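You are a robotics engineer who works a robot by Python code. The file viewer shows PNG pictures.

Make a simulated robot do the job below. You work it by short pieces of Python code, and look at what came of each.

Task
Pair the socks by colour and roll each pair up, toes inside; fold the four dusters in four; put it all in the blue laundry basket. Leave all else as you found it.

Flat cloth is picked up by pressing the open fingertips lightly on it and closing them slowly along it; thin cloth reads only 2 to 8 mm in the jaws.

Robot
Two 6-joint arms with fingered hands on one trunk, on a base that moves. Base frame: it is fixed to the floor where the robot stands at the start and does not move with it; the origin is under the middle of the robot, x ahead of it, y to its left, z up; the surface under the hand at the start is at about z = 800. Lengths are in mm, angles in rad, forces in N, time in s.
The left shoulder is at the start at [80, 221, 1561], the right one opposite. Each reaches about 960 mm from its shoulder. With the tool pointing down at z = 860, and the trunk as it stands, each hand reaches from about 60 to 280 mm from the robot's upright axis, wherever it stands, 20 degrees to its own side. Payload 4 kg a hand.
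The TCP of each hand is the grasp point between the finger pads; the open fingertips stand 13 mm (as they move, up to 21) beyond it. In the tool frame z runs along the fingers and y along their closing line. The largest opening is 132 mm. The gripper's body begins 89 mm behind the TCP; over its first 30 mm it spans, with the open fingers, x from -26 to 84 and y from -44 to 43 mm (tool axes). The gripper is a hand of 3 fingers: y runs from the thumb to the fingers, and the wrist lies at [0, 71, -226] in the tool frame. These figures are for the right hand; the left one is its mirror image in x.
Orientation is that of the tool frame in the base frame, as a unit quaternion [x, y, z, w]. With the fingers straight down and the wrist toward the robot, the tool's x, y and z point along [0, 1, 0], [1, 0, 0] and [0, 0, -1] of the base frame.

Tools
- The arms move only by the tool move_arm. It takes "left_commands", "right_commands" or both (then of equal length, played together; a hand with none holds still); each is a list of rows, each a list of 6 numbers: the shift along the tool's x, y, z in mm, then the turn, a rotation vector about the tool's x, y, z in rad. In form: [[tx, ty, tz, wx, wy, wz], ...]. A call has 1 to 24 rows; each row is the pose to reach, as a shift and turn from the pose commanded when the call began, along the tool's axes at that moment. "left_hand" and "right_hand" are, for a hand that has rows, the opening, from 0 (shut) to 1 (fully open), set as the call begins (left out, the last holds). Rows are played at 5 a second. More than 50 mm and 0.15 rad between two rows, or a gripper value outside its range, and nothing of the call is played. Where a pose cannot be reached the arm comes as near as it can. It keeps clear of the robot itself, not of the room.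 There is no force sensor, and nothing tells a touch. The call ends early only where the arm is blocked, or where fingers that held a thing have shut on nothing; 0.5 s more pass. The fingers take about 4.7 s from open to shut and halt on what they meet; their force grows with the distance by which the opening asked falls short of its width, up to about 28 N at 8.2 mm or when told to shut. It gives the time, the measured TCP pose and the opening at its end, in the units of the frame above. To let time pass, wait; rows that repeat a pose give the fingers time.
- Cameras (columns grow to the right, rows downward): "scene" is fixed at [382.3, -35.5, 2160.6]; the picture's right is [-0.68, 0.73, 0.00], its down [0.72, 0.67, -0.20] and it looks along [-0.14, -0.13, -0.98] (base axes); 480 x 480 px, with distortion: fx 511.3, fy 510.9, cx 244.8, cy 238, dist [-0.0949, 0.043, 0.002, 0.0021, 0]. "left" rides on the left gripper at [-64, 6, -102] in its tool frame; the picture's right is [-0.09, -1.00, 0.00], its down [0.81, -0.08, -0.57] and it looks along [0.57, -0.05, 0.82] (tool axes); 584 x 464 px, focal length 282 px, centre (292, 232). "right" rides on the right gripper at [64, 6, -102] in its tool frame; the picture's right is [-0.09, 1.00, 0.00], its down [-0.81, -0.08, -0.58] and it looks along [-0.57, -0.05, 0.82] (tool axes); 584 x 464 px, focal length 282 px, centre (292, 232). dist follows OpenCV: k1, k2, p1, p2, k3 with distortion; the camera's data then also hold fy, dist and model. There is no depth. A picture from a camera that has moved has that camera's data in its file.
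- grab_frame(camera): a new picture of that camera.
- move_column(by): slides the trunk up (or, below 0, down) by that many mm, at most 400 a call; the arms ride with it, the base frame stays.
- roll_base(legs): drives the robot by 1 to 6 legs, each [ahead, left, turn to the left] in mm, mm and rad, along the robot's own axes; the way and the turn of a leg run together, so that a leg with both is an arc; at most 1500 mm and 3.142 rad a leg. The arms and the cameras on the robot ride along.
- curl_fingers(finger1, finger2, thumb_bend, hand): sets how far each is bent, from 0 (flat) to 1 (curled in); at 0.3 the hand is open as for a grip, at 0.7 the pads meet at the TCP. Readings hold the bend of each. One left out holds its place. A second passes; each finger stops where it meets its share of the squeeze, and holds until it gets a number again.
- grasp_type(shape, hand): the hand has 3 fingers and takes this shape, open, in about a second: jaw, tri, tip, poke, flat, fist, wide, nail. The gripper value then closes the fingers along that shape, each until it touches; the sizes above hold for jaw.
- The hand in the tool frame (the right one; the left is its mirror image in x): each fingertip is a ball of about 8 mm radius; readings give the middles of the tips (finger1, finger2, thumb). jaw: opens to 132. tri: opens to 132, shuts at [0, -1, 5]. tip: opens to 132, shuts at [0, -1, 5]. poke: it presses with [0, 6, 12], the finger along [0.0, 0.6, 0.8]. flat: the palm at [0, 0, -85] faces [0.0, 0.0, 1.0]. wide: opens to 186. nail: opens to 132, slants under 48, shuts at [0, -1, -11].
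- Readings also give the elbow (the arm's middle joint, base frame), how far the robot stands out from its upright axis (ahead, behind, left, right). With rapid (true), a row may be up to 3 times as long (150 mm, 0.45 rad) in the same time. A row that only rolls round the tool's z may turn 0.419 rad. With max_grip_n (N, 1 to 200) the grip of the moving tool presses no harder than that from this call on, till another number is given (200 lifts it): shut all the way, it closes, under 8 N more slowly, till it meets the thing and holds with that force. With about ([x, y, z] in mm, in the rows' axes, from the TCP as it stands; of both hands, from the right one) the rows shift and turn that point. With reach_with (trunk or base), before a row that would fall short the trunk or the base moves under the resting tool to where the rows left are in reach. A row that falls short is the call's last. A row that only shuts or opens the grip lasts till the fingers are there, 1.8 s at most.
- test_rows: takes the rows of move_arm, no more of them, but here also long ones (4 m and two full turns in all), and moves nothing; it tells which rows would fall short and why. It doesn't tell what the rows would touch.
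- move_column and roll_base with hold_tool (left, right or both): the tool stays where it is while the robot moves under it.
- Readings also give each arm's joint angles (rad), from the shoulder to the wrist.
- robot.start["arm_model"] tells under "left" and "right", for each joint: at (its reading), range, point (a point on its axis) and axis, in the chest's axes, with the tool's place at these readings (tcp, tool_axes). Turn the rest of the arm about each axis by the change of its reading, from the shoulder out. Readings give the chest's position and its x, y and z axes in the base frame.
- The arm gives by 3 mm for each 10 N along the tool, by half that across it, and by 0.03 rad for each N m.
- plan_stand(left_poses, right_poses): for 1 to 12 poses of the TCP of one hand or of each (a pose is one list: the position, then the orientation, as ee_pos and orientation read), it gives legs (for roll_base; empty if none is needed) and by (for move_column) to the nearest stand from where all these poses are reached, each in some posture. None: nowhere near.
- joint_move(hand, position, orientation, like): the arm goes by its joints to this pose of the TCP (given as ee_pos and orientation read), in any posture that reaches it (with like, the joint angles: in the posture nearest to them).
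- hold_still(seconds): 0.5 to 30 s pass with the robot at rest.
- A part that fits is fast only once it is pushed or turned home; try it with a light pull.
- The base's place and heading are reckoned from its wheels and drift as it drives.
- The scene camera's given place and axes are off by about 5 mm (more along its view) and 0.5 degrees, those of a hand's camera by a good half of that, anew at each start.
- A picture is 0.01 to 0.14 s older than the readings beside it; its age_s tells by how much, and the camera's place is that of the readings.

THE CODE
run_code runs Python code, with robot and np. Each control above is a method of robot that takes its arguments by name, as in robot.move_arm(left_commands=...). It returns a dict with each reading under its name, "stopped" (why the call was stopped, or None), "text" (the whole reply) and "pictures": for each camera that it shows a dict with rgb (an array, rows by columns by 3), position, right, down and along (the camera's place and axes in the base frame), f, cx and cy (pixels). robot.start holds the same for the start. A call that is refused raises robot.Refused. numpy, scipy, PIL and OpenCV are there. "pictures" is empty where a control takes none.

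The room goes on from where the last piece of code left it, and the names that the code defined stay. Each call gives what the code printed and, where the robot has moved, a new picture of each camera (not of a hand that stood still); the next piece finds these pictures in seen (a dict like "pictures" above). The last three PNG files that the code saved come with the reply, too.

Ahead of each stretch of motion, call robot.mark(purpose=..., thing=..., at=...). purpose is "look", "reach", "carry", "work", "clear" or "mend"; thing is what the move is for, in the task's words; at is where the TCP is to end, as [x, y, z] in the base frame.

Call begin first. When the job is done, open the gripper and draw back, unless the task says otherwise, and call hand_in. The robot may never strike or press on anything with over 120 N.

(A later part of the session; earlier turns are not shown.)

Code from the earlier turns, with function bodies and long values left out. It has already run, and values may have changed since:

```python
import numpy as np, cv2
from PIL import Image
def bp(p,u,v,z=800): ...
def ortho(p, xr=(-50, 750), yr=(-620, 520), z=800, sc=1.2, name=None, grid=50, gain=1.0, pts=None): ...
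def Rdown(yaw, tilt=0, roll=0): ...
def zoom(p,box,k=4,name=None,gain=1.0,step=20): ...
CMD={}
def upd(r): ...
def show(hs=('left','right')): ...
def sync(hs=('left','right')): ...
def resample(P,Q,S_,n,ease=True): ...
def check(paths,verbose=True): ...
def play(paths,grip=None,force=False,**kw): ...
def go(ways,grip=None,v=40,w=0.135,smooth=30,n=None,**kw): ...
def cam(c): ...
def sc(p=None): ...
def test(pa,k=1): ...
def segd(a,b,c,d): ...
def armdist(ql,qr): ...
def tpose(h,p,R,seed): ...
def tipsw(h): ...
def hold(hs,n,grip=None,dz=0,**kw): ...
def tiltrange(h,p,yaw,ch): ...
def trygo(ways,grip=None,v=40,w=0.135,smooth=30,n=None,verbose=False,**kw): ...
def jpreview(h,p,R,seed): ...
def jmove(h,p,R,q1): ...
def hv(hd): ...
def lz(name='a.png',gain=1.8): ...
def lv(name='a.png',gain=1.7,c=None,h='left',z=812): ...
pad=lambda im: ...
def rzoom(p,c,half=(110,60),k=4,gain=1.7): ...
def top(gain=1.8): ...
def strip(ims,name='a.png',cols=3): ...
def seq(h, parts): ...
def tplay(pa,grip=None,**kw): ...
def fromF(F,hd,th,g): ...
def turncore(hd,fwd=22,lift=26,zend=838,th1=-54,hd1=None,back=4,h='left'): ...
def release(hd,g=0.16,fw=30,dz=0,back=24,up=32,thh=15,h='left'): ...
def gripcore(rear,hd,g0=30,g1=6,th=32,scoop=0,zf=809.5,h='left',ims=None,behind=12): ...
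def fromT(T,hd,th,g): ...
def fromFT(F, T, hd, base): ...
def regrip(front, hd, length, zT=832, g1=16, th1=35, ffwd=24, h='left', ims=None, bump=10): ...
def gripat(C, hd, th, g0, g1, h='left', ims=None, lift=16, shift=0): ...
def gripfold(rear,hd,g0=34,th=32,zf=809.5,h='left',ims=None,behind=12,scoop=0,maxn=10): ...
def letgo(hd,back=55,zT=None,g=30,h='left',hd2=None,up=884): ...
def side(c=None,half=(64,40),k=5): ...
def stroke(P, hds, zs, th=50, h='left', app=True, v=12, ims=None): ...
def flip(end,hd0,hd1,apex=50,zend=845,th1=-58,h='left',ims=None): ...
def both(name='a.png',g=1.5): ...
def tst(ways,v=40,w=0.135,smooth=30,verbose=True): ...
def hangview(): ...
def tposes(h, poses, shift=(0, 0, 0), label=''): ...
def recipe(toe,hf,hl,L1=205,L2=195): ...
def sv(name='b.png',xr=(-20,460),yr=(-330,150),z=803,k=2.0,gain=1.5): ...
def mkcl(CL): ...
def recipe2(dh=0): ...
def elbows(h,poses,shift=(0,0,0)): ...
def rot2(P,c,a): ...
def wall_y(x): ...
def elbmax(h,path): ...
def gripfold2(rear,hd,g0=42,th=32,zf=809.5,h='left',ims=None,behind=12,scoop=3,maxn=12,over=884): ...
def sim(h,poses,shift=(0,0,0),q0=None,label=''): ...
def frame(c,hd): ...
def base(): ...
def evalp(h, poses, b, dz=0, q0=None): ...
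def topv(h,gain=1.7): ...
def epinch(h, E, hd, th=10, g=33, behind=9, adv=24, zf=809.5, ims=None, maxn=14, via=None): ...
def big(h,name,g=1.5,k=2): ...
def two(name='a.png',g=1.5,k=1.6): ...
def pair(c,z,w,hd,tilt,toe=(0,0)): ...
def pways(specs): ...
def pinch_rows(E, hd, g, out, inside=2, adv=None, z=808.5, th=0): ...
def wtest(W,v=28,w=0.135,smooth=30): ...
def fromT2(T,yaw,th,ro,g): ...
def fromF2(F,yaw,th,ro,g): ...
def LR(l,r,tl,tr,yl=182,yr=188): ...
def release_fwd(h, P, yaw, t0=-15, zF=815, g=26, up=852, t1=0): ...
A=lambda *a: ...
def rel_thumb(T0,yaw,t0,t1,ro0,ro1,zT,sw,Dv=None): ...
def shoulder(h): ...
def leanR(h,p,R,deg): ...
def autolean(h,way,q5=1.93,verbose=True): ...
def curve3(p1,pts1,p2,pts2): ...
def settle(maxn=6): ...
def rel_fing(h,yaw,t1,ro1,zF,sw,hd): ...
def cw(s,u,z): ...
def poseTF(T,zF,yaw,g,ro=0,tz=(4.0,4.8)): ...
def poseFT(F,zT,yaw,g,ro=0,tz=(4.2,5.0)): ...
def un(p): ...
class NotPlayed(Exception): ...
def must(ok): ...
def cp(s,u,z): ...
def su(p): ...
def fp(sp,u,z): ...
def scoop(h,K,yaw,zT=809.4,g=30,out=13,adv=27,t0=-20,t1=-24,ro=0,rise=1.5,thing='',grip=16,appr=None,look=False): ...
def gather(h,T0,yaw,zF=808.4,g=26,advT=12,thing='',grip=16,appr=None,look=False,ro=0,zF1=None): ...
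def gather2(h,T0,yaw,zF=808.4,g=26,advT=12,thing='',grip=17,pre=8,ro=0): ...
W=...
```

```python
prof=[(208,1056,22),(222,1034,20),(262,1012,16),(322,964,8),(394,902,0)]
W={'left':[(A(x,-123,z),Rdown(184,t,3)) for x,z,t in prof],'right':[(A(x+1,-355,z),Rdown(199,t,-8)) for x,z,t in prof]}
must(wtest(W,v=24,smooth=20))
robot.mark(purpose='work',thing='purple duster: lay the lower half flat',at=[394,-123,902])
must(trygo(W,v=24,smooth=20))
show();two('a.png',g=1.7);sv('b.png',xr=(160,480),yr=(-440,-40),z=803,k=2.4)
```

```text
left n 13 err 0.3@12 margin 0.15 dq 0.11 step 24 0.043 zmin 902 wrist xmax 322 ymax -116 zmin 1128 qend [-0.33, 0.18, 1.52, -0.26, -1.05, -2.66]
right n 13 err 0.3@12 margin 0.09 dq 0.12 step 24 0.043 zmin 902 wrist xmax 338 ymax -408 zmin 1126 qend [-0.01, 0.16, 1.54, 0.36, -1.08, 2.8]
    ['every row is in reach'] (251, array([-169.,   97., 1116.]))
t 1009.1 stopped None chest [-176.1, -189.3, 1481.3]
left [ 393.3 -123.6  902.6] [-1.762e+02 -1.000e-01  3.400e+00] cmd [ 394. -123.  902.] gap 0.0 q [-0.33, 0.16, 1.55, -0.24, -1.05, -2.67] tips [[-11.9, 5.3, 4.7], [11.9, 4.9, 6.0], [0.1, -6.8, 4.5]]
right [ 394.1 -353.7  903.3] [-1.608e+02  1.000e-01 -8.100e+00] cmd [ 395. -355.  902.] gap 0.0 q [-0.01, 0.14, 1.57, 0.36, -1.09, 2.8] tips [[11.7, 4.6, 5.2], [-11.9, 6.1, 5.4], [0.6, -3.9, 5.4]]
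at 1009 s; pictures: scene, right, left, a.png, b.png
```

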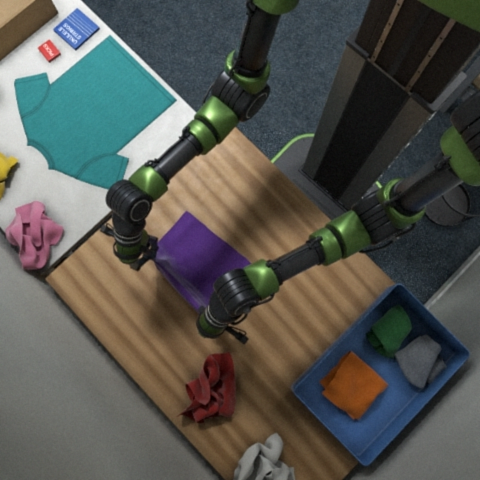

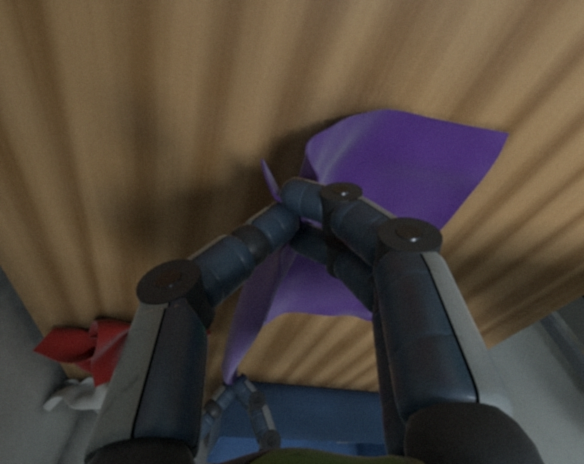

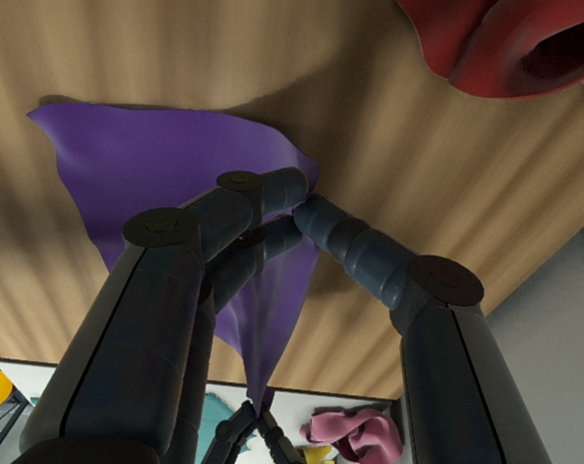

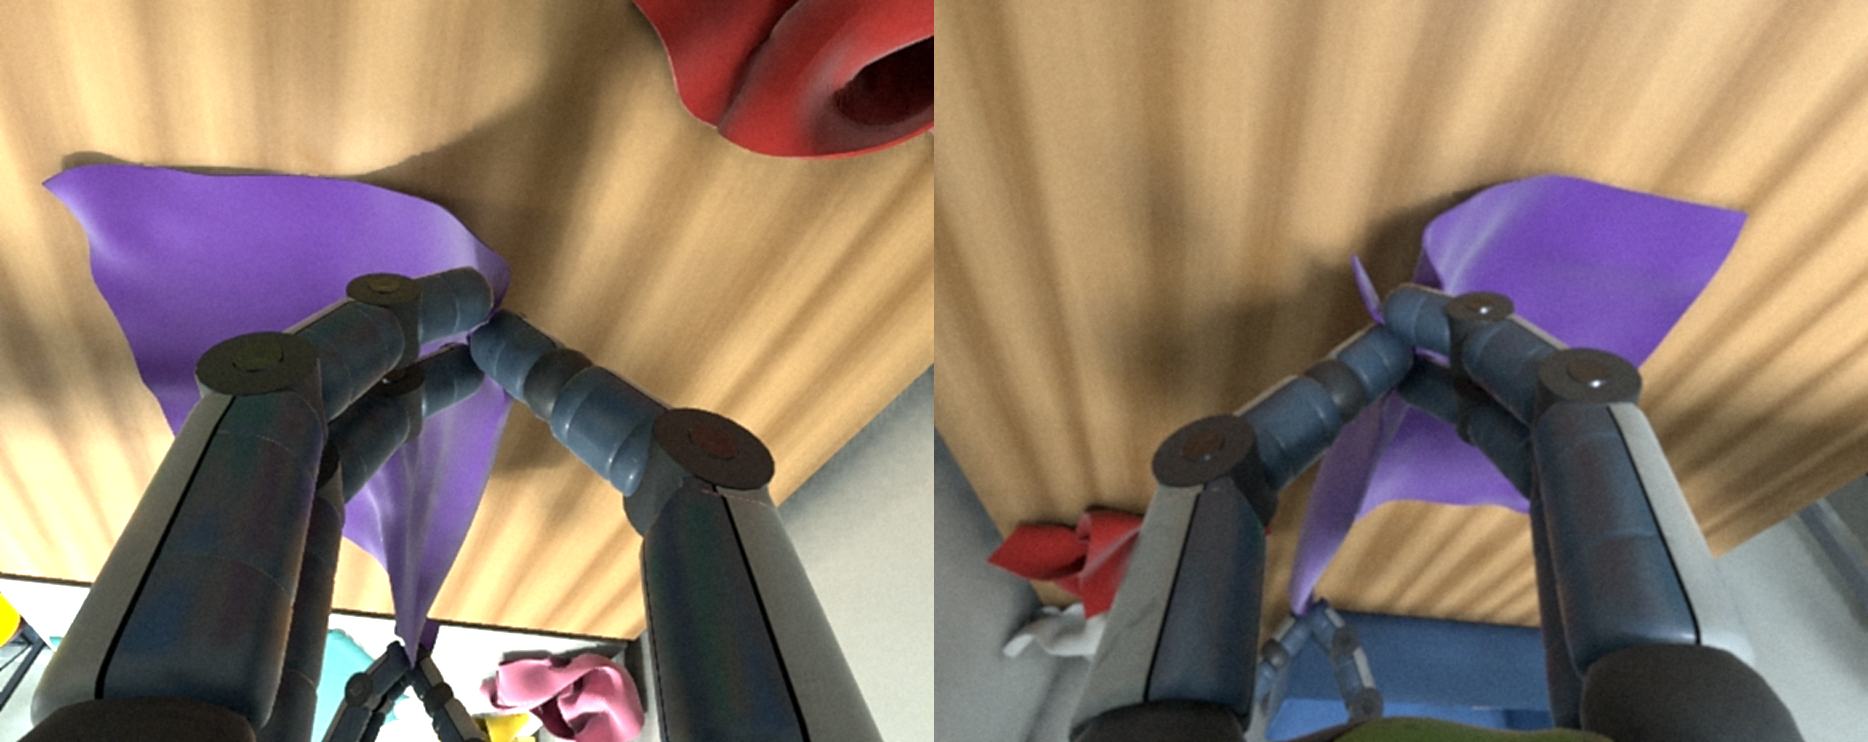

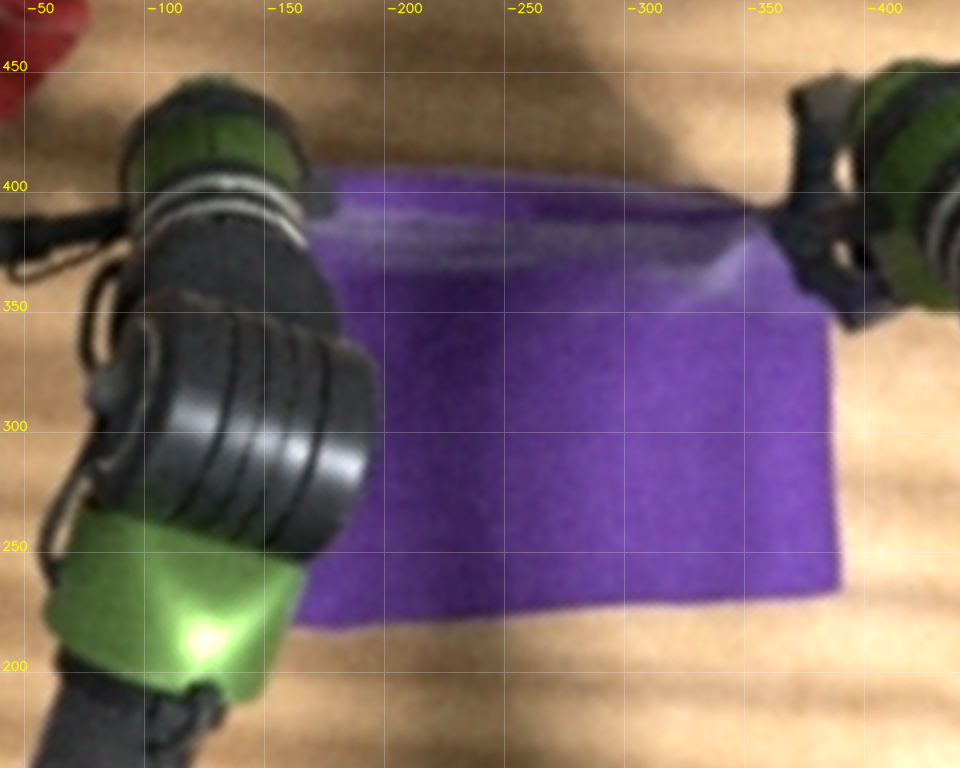

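```python
WL=[(A(345,-126,908),Rdown(184,6,3)),(A(290,-129,870),Rdown(184,16,3)),(A(255,-131,840),Rdown(184,24,3)),(A(237,-132,825),Rdown(184,26,3))]
WR=[(A(358,-356,905),Rdown(199,6,-8)),(A(312,-358,867),Rdown(198,16,-8)),(A(280,-359,840),Rdown(197,24,-6)),(A(263,-360,825),Rdown(196,26,-4))]
W={'left':WL,'right':WR}
must(wtest(W,v=18,smooth=16))
robot.mark(purpose='work',thing='purple duster: first fold',at=[237,-132,825])
must(trygo(W,v=18,smooth=16))
show();two('a.png',g=1.8);sv('b.png',xr=(160,420),yr=(-440,-40),z=806,k=2.4)
```

```text
left n 12 err 0.3@0 margin 0.36 dq 0.17 step 17 0.051 zmin 825 wrist xmax 308 ymax -117 zmin 996 qend [-0.75, -0.33, 1.66, -1.21, -0.76, -1.61]
right n 12 err 0.2@0 margin 0.21 dq 0.15 step 15 0.051 zmin 825 wrist xmax 324 ymax -410 zmin 996 qend [0.05, -0.39, 1.7, 1.1, -0.4, 1.98]
    ['every row is in reach'] (256, array([-160.,   91., 1114.]))
t 1012.2 stopped None chest [-178.6, -188.9, 1481.3]
left [ 236.5 -132.5  825.8] [-176.    25.9    3.4] cmd [ 237. -132.  825.] gap 0.0 q [-0.75, -0.34, 1.67, -1.21, -0.76, -1.61] tips [[-11.9, 5.3, 4.7], [11.3, 4.4, 5.5], [0.1, -6.8, 4.5]]
right [ 262.  -359.9  827.5] [-164.1   26.1   -4. ] cmd [ 263. -360.  825.] gap 0.0 q [0.04, -0.4, 1.72, 1.09, -0.39, 1.99] tips [[11.7, 4.6, 5.2], [-11.9, 6.1, 5.4], [0.6, -3.9, 5.4]]
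at 1012 s; pictures: scene, right, left, a.png, b.png
```

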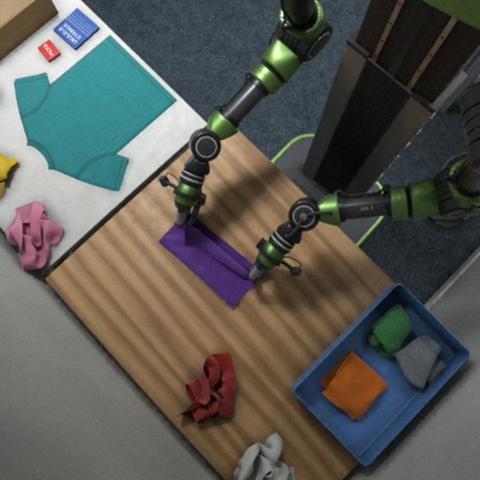

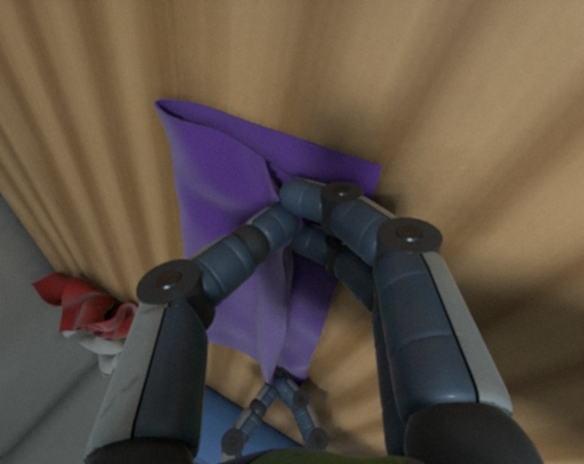

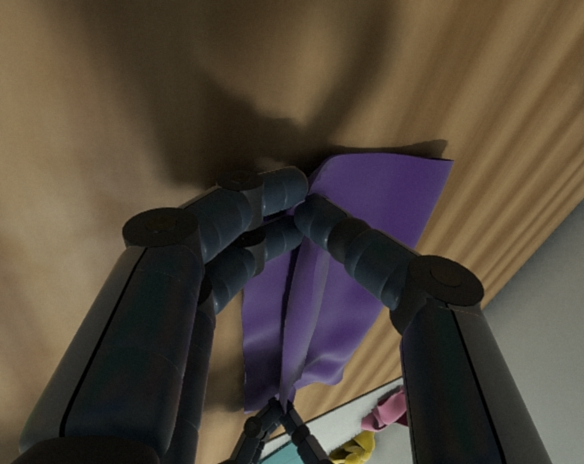

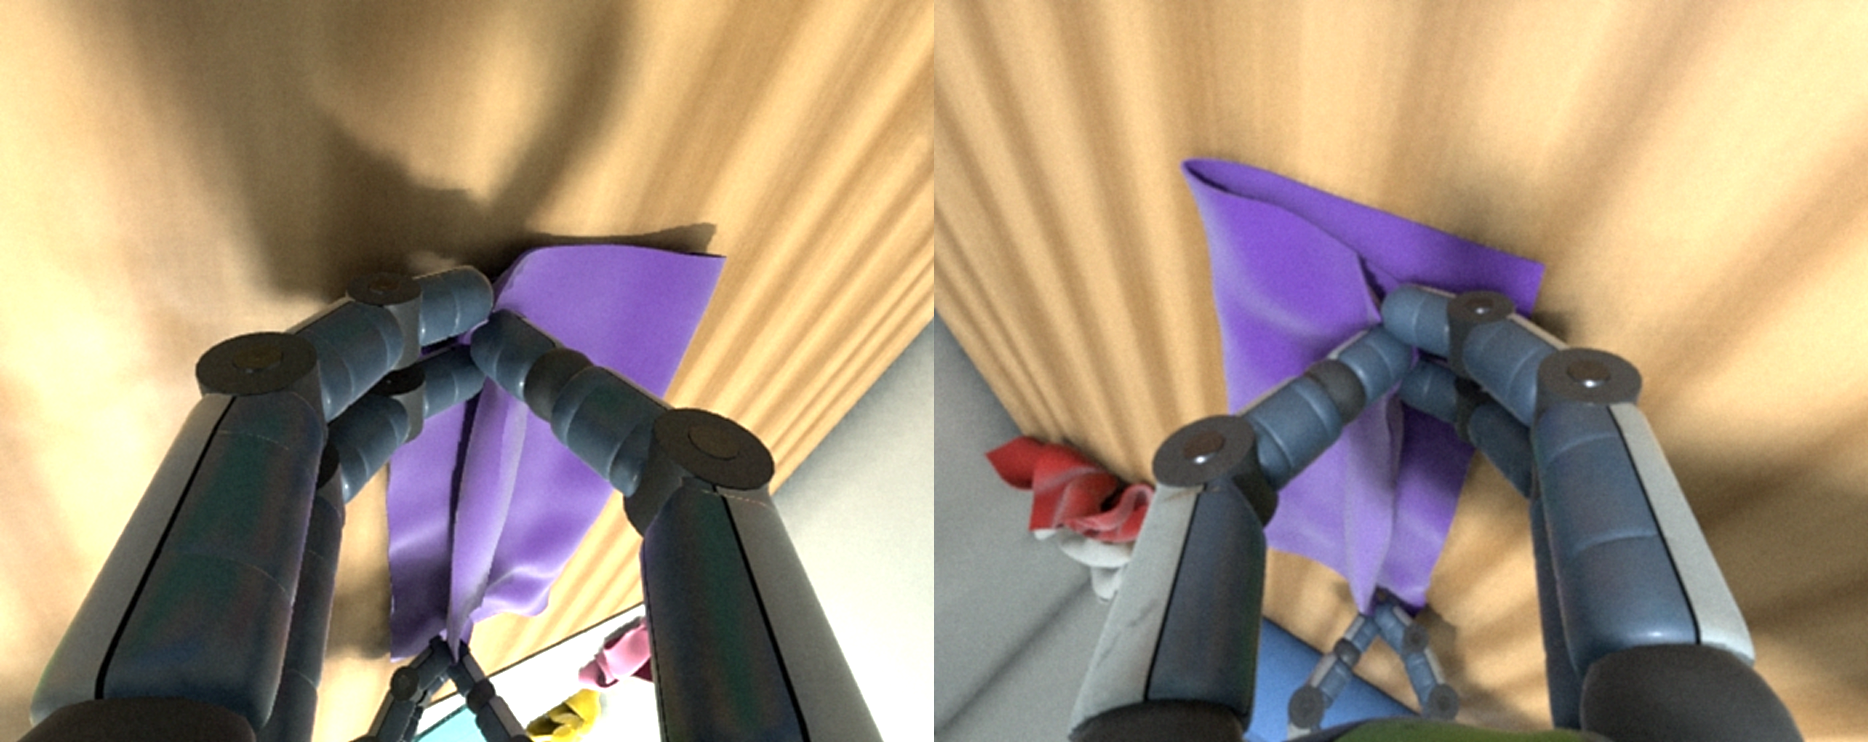

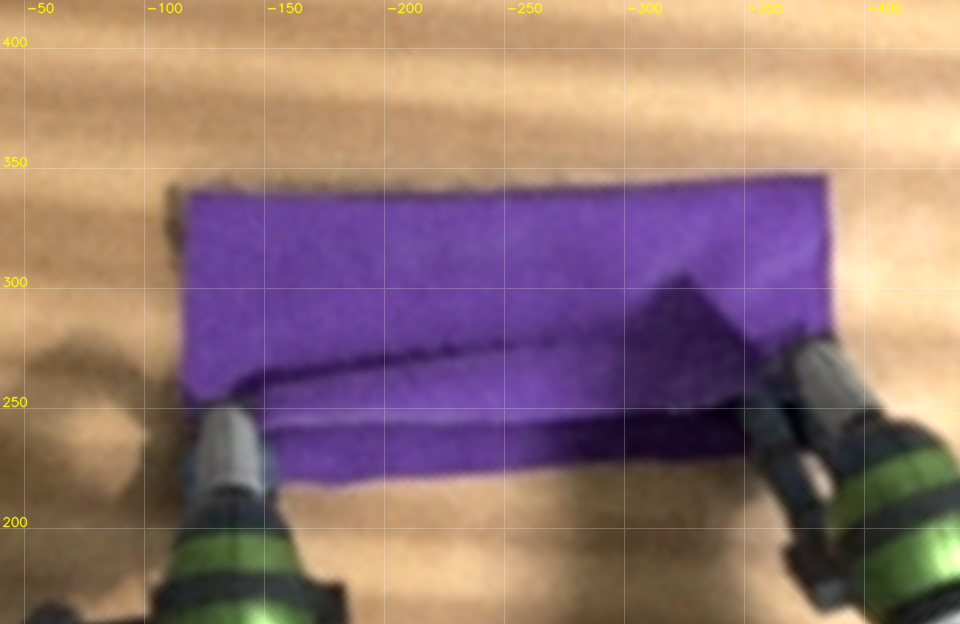

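```python
must(trygo({'right':[(A(272,-359,834),Rdown(197,24,-4)),(A(288,-357,831),Rdown(197,24,-4))],'left':[(A(241,-132,826),Rdown(184,24,3))]},v=8,smooth=8))
a=sv('b.png',xr=(160,420),yr=(-440,-40),z=806,k=2.4)
pr=cam('right');print('spine R',np.round(bp(pr,157,103,810)))
strip([a,topv('right',1.9)],'b.png',2)
```

```text
spine R [ 374. -373.  810.]
at 1014 s; pictures: scene, right, left, b.png
```

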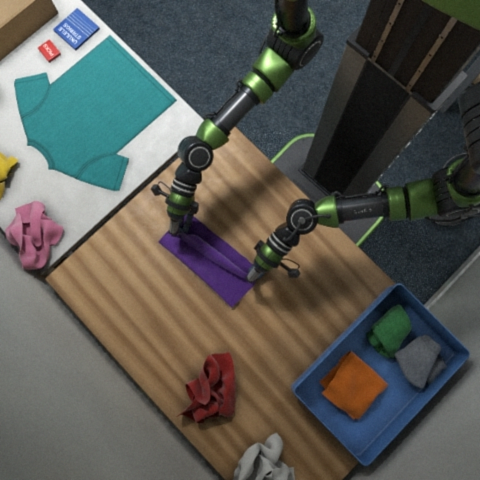

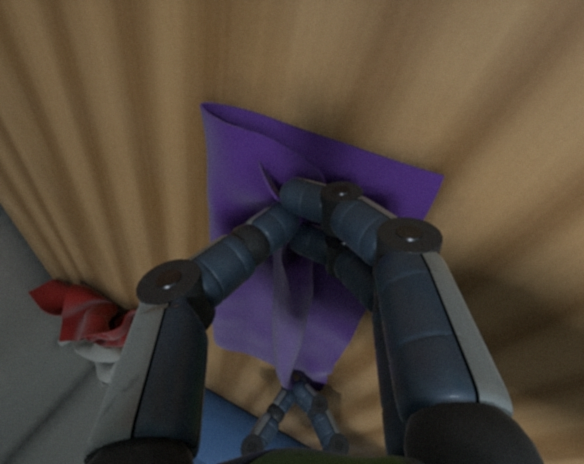

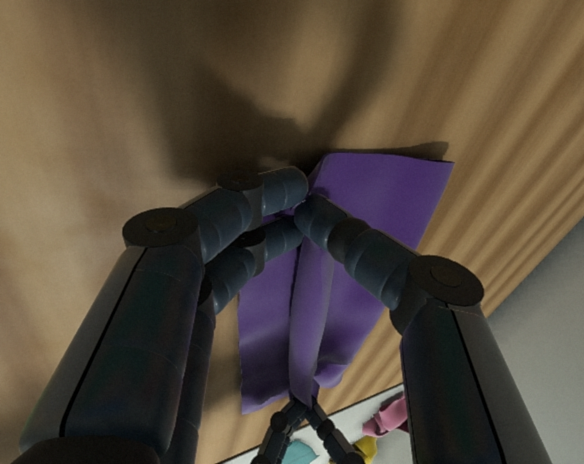

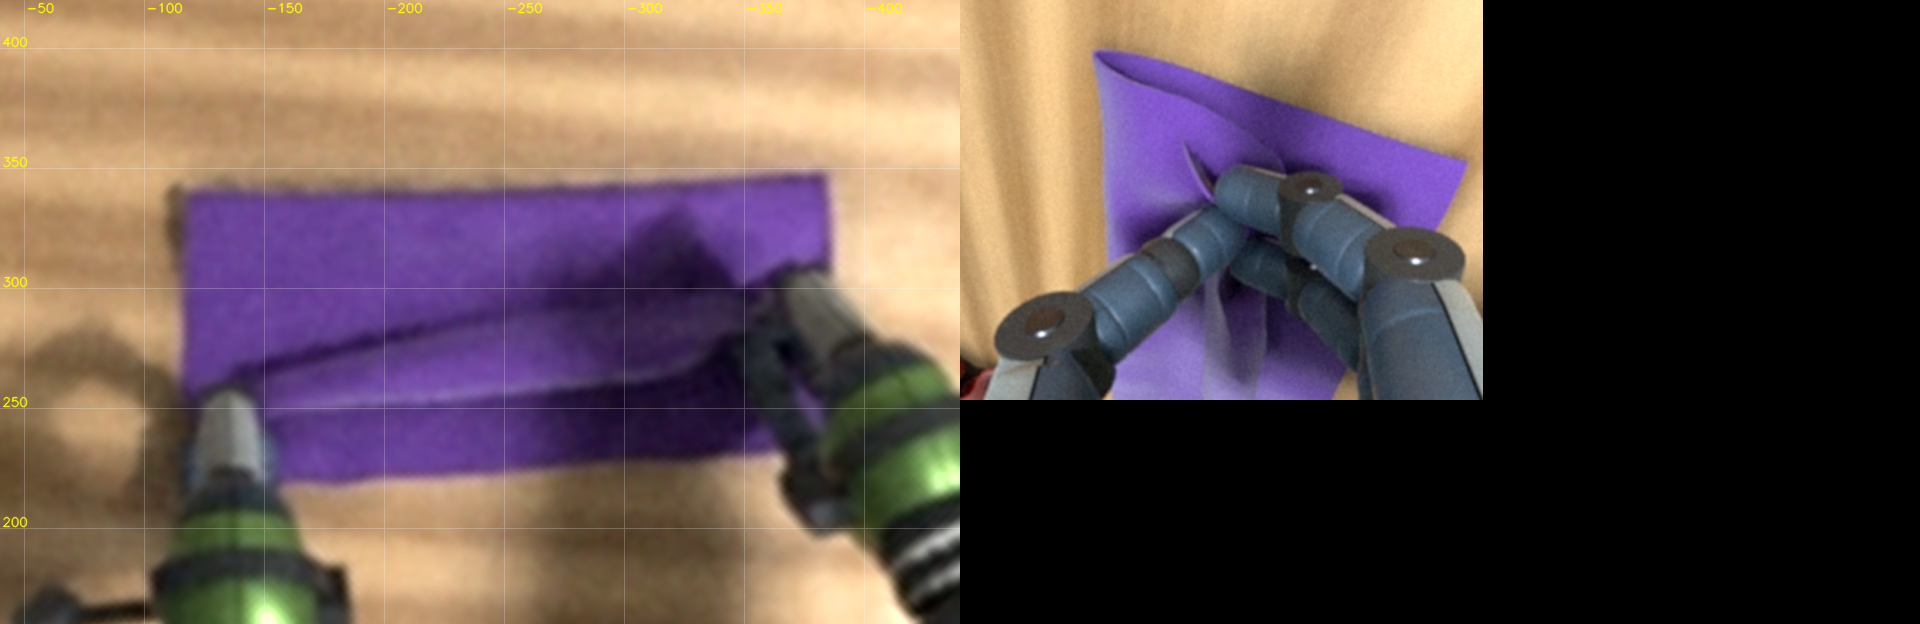

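```python
WL=[(A(295,-131,884),Rdown(184,14,3)),(A(352,-128,900),Rdown(184,6,3)),(A(298,-131,868),Rdown(184,16,3)),(A(260,-132,840),Rdown(184,24,3)),(A(240,-133,825),Rdown(184,26,3))]
WR=[(A(335,-357,884),Rdown(198,14,-6)),(A(388,-356,890),Rdown(199,6,-6)),(A(340,-357,864),Rdown(198,16,-6)),(A(304,-358,838),Rdown(197,24,-4)),(A(285,-359,824),Rdown(196,26,-4))]
W={'left':WL,'right':WR}
must(wtest(W,v=18,smooth=12))
robot.mark(purpose='mend',thing='purple duster: first fold, set the crease in the middle',at=[240,-133,825])
must(trygo(W,v=18,smooth=12))
show();two('a.png',g=1.8);sv('b.png',xr=(160,420),yr=(-440,-40),z=806,k=2.4)
```

```text
left n 16 err 0.0@12 margin 0.45 dq 0.18 step 18 0.058 zmin 825 wrist xmax 253 ymax -123 zmin 996 qend [-0.75, -0.32, 1.65, -1.21, -0.76, -1.62]
right n 16 err 0.1@13 margin 0.28 dq 0.15 step 16 0.058 zmin 824 wrist xmax 302 ymax -409 zmin 995 qend [0.04, -0.33, 1.66, 1.07, -0.4, 2.02]
    ['every row is in reach'] (259, array([-159.,   88., 1113.]))
t 1017.4 stopped None chest [-178.3, -189.0, 1481.2]
left [ 239.2 -133.6  825.4] [-176.    25.7    3.2] cmd [ 240. -133.  825.] gap 0.0 q [-0.75, -0.33, 1.66, -1.2, -0.76, -1.62] tips [[-11.9, 5.3, 4.7], [11.3, 4.4, 5.5], [0.1, -6.8, 4.5]]
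right [ 285.  -359.   825.3] [-163.8   26.    -3.8] cmd [ 285. -359.  824.] gap 0.0 q [0.03, -0.34, 1.67, 1.05, -0.39, 2.03] tips [[11.7, 4.6, 5.2], [-11.9, 6.1, 5.4], [0.6, -3.9, 5.4]]
at 1017 s; pictures: scene, right, a.png, b.png
```

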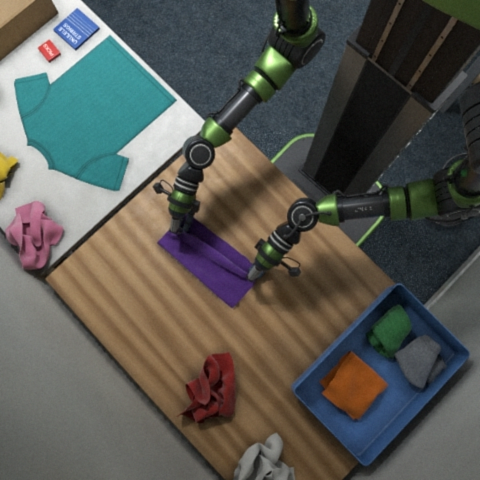

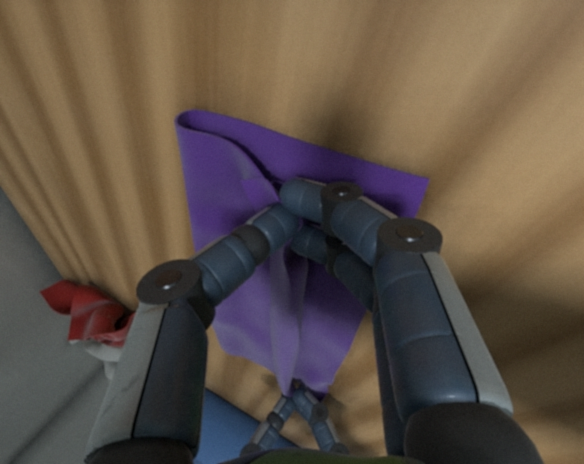

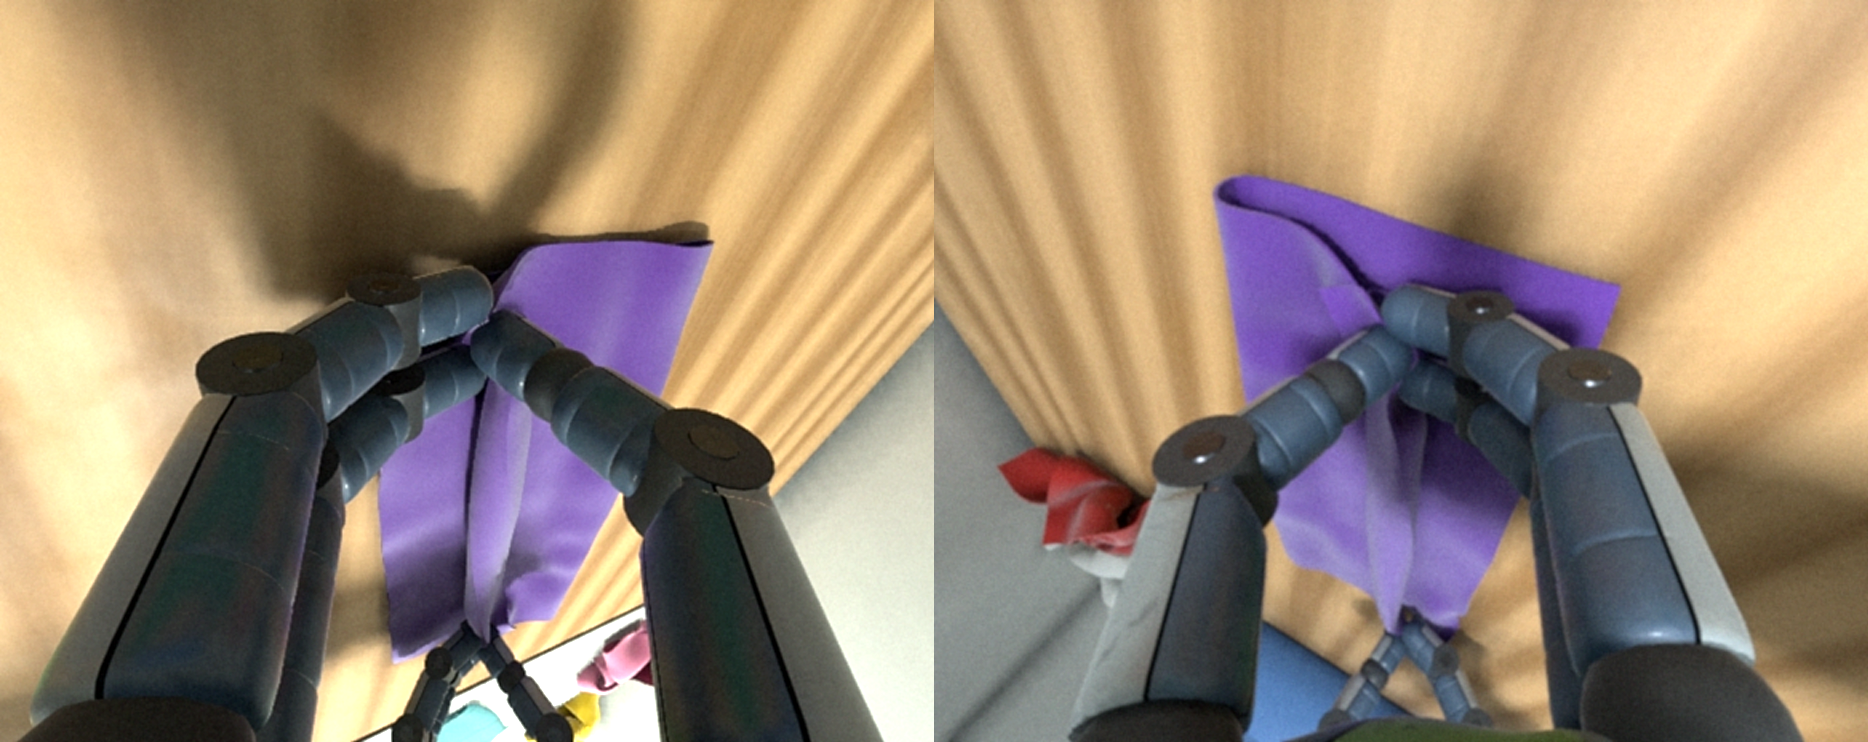

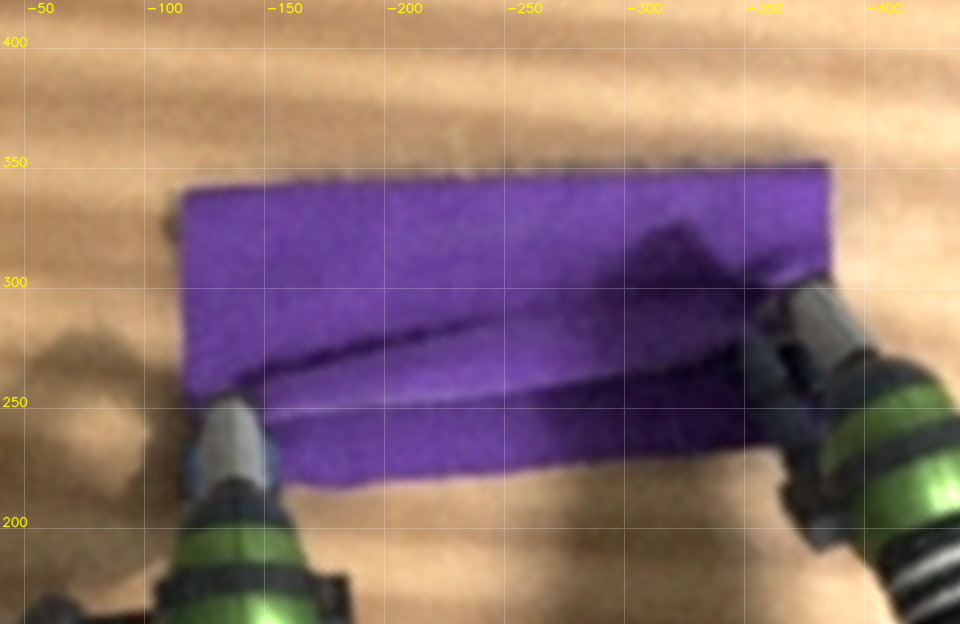

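```python
pl0,Rl0=CMD['left'];pr0,Rr0=CMD['right']
st=[(-1,0,24),(-3,0,20),(-5,1,14),(-6,6,9),(-4,18,5),(4,30,2)]
pa={'left':[(pl0+A(dx,0,dz),Rdown(185,t,2)) for dx,dz,t in st],'right':[(pr0+A(dx,0,dz),Rdown(197,t,-2)) for dx,dz,t in st]}
robot.mark(purpose='clear',thing='purple duster: let go of the first fold',at=pa['left'][-1][0].tolist())
must(tplay(pa,{'left':18/132,'right':18/132}))
show();two('a.png',g=1.8);sv('b.png',xr=(160,420),yr=(-440,-40),z=806,k=2.4)
```

```text
t 1019.3 stopped None chest [-177.4, -189.1, 1481.2]
left [ 242.9 -133.5  855.3] [-175.1    1.8    2.3] cmd [ 244. -133.  855.] gap 18.0 q [-0.55, -0.2, 1.8, -0.46, -1.01, -2.36] tips [[-12.0, 17.1, 5.2], [11.6, 17.6, 6.7], [0.1, -18.3, 3.6]]
right [ 288.7 -359.1  855. ] [-163.     2.2   -1.9] cmd [ 289. -359.  854.] gap 18.5 q [-0.07, -0.18, 1.78, 0.23, -0.9, 2.84] tips [[12.7, 17.0, 5.6], [-11.5, 17.5, 5.8], [-0.6, -18.0, 4.1]]
at 1019 s; pictures: scene, right, left, a.png, b.png
```

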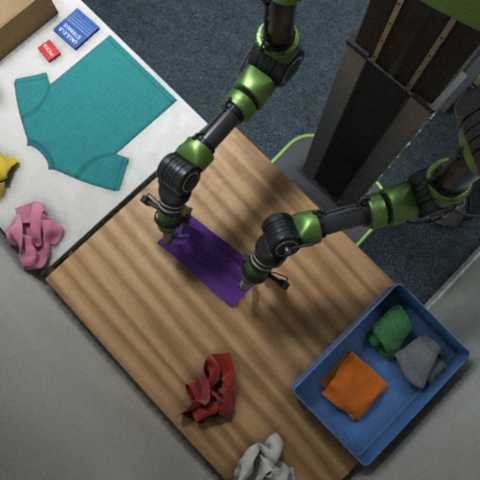

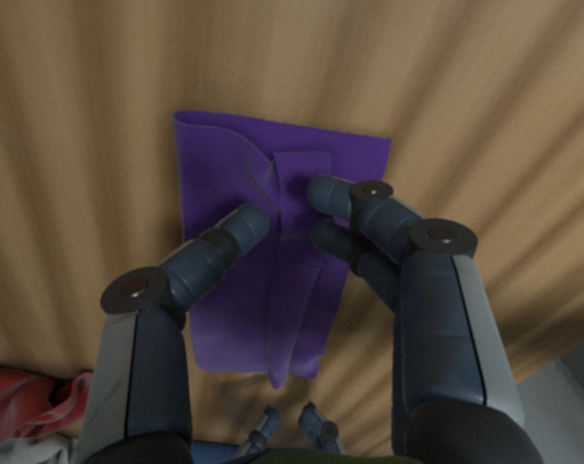

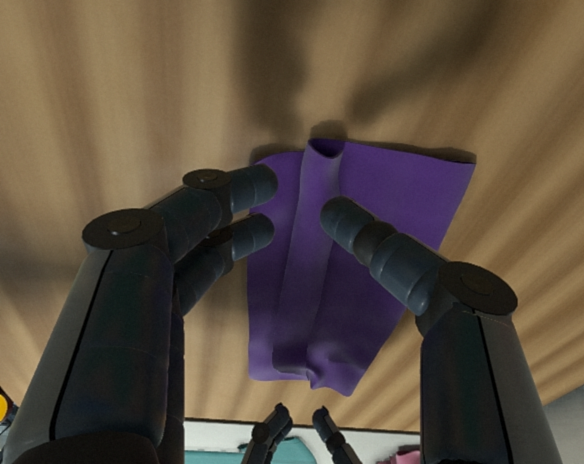

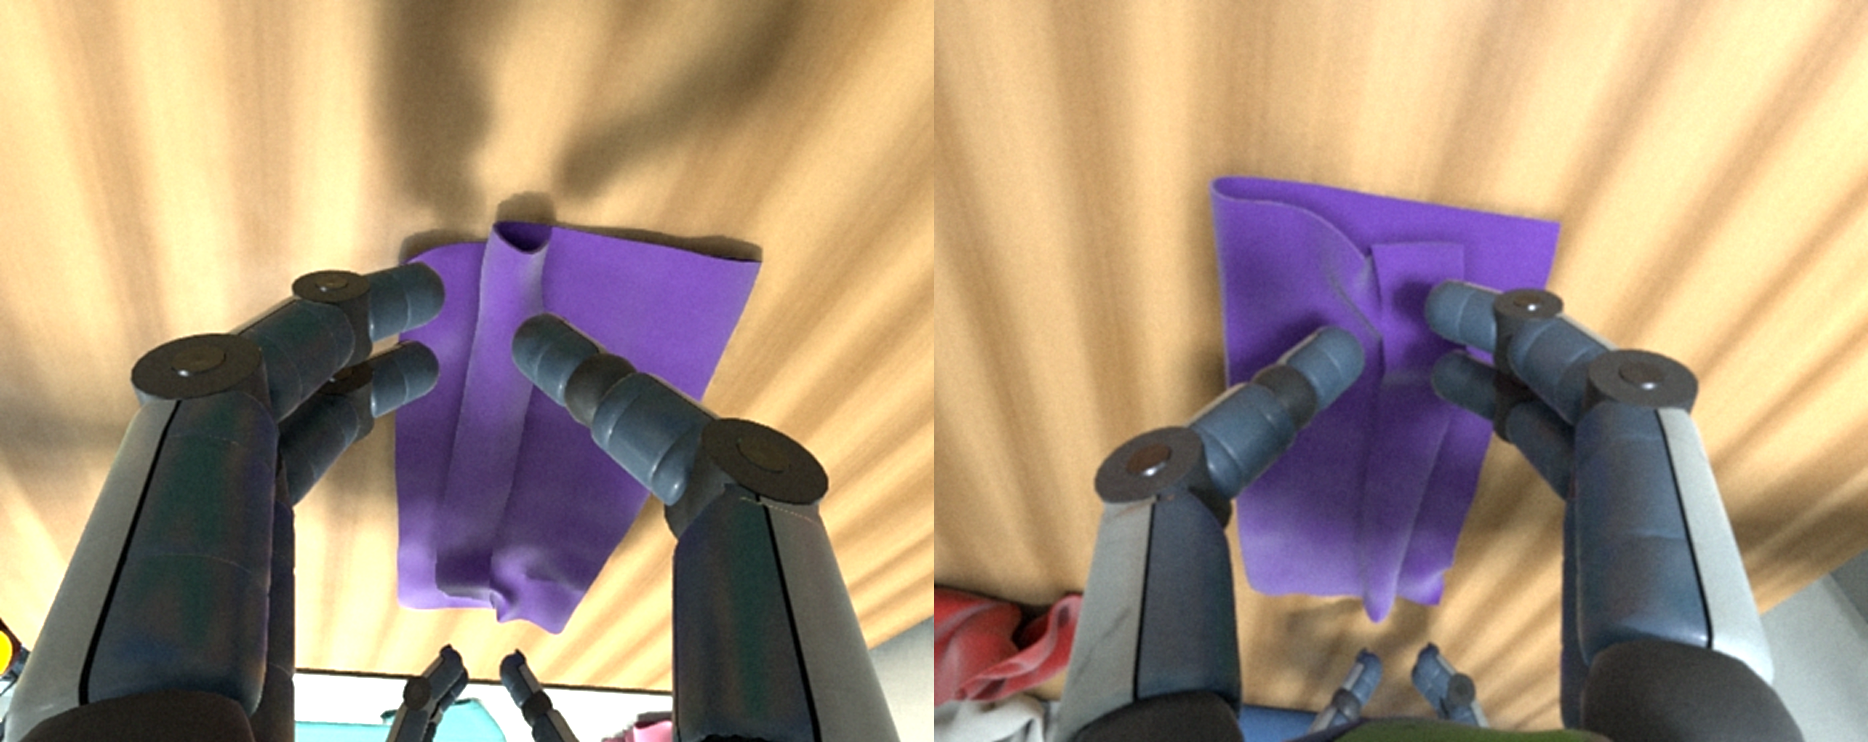

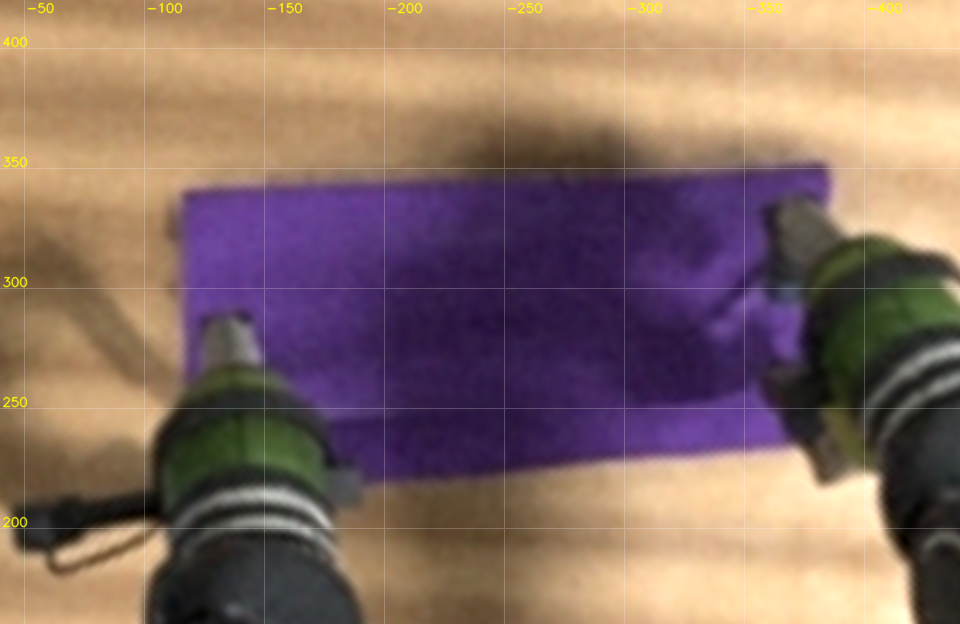

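```python
show()
two('a.png',1.8,1.4)
im1=sv(None,xr=(-20,700),yr=(-560,420),z=803,k=1.1)
Image.fromarray(im1).save('b.png')
pl=cam('left');pr=cam('right')
a=ortho(pl,xr=(170,400),yr=(-420,-80),z=805,sc=2.6,grid=20,gain=1.9)
b=ortho(pr,xr=(170,400),yr=(-420,-80),z=805,sc=2.6,grid=20,gain=1.9)
Image.fromarray(np.hstack([a,b])).save('c.png')
```

```text
t 1019.3 stopped None chest [-177.4, -189.1, 1481.2]
left [ 242.9 -133.5  855.3] [-175.1    1.8    2.3] cmd [ 244. -133.  855.] gap 18.0 q [-0.55, -0.2, 1.8, -0.46, -1.01, -2.36] tips [[-12.0, 17.1, 5.2], [11.6, 17.6, 6.7], [0.1, -18.3, 3.6]]
right [ 288.7 -359.1  855. ] [-163.     2.2   -1.9] cmd [ 289. -359.  854.] gap 18.5 q [-0.07, -0.18, 1.78, 0.23, -0.9, 2.84] tips [[12.7, 17.0, 5.6], [-11.5, 17.5, 5.8], [-0.6, -18.0, 4.1]]
at 1019 s; pictures: a.png, b.png, c.png
```

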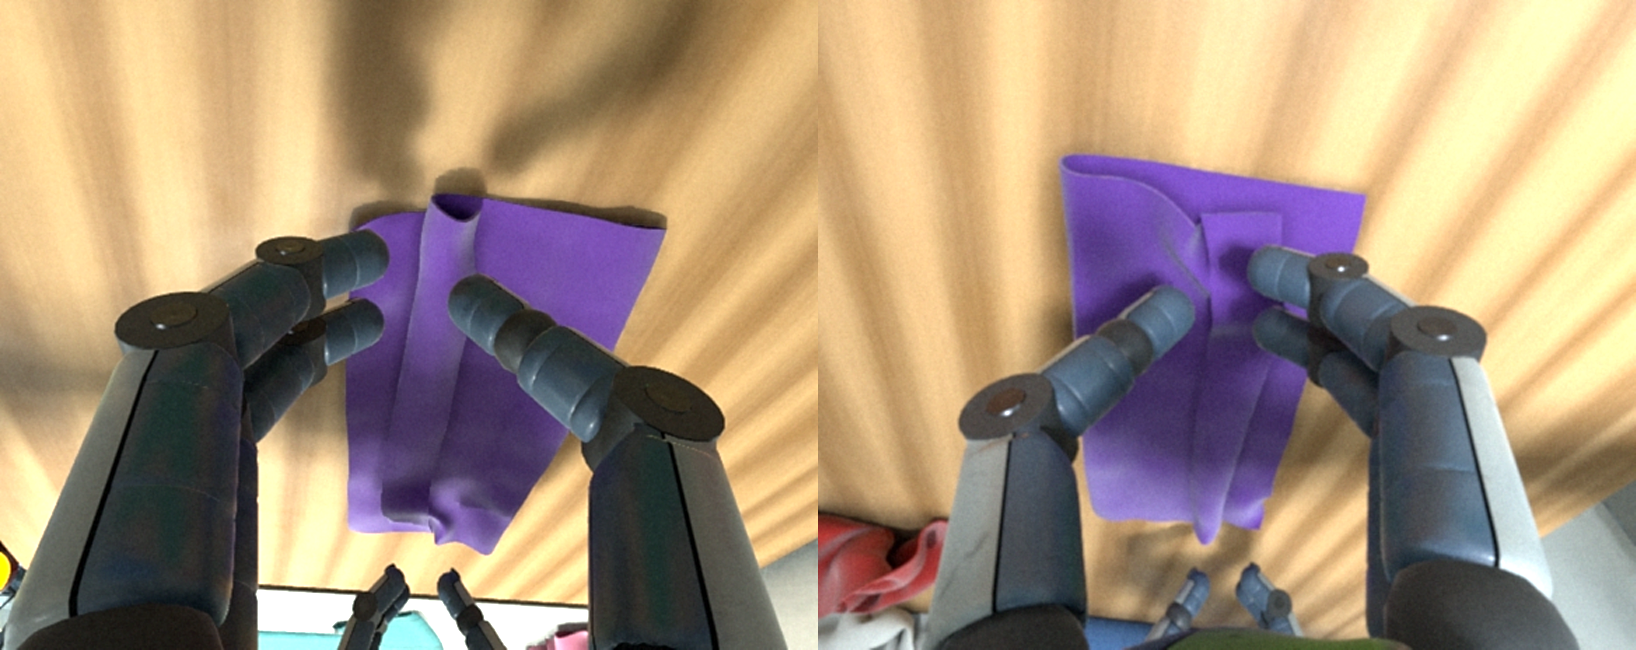

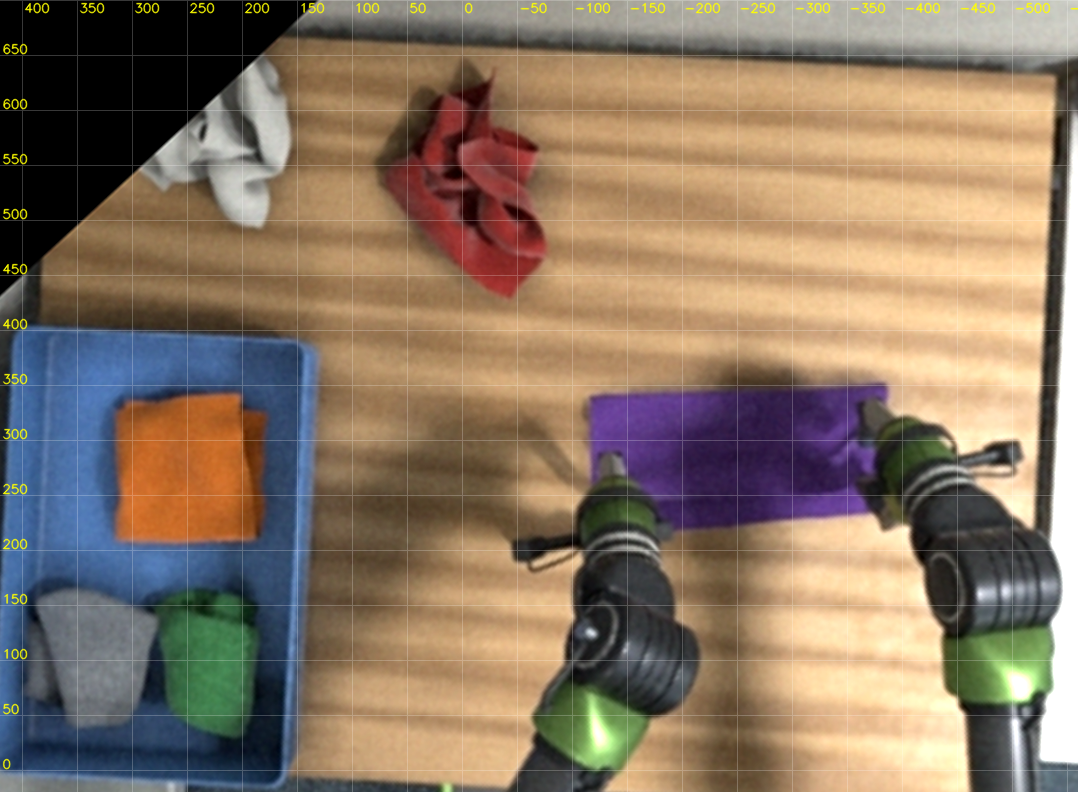

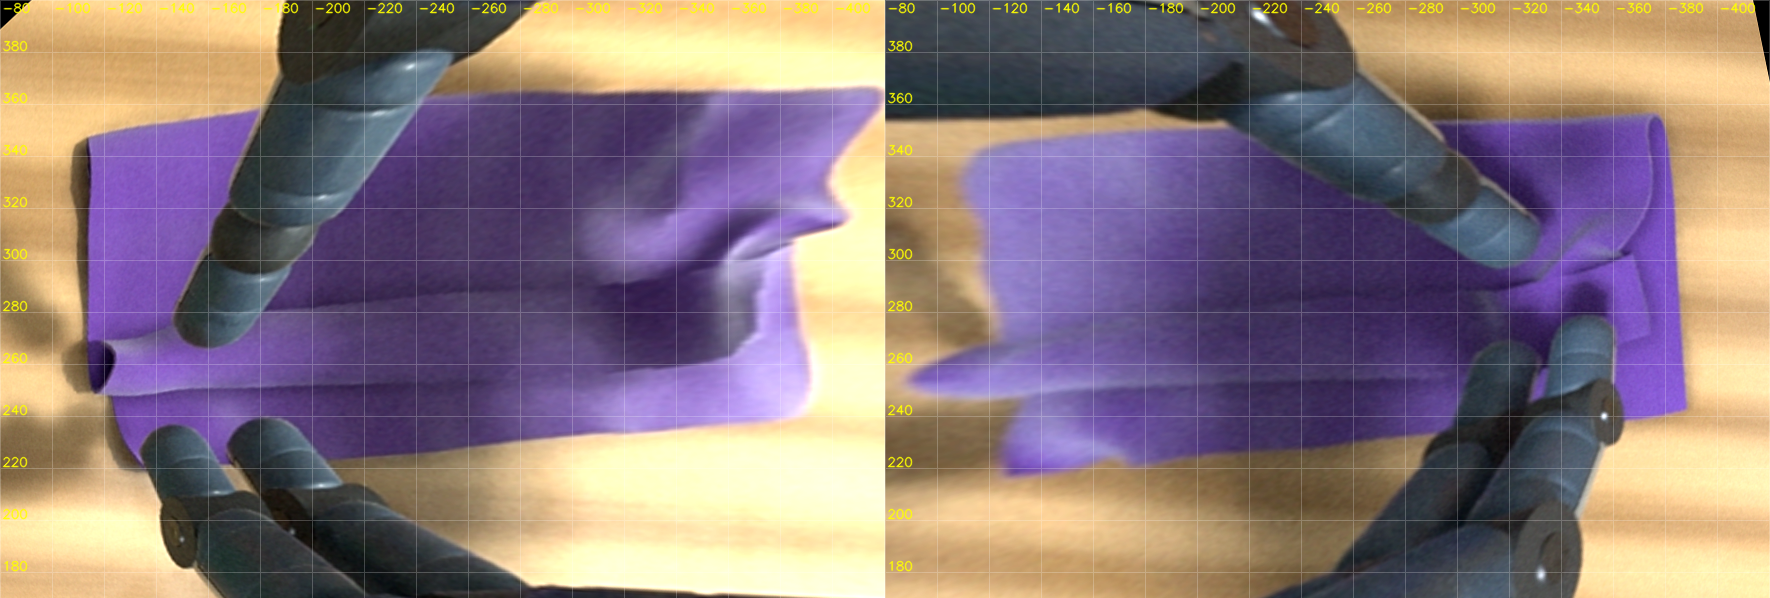

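```python
pl=cam('left');pr=cam('right')
a=zoom(pl,(240,120,400,260),6,gain=2.0,step=20)
b=zoom(pr,(165,95,400,260),5,gain=2.0,step=20)
strip([a,b],'a.png',2)
a=zoom(pl,(240,300,400,410),6,gain=2.4,step=20)
b=zoom(pr,(180,290,340,400),6,gain=2.4,step=20)
strip([a,b],'b.png',2)
```

```text
at 1019 s; pictures: b.png
```

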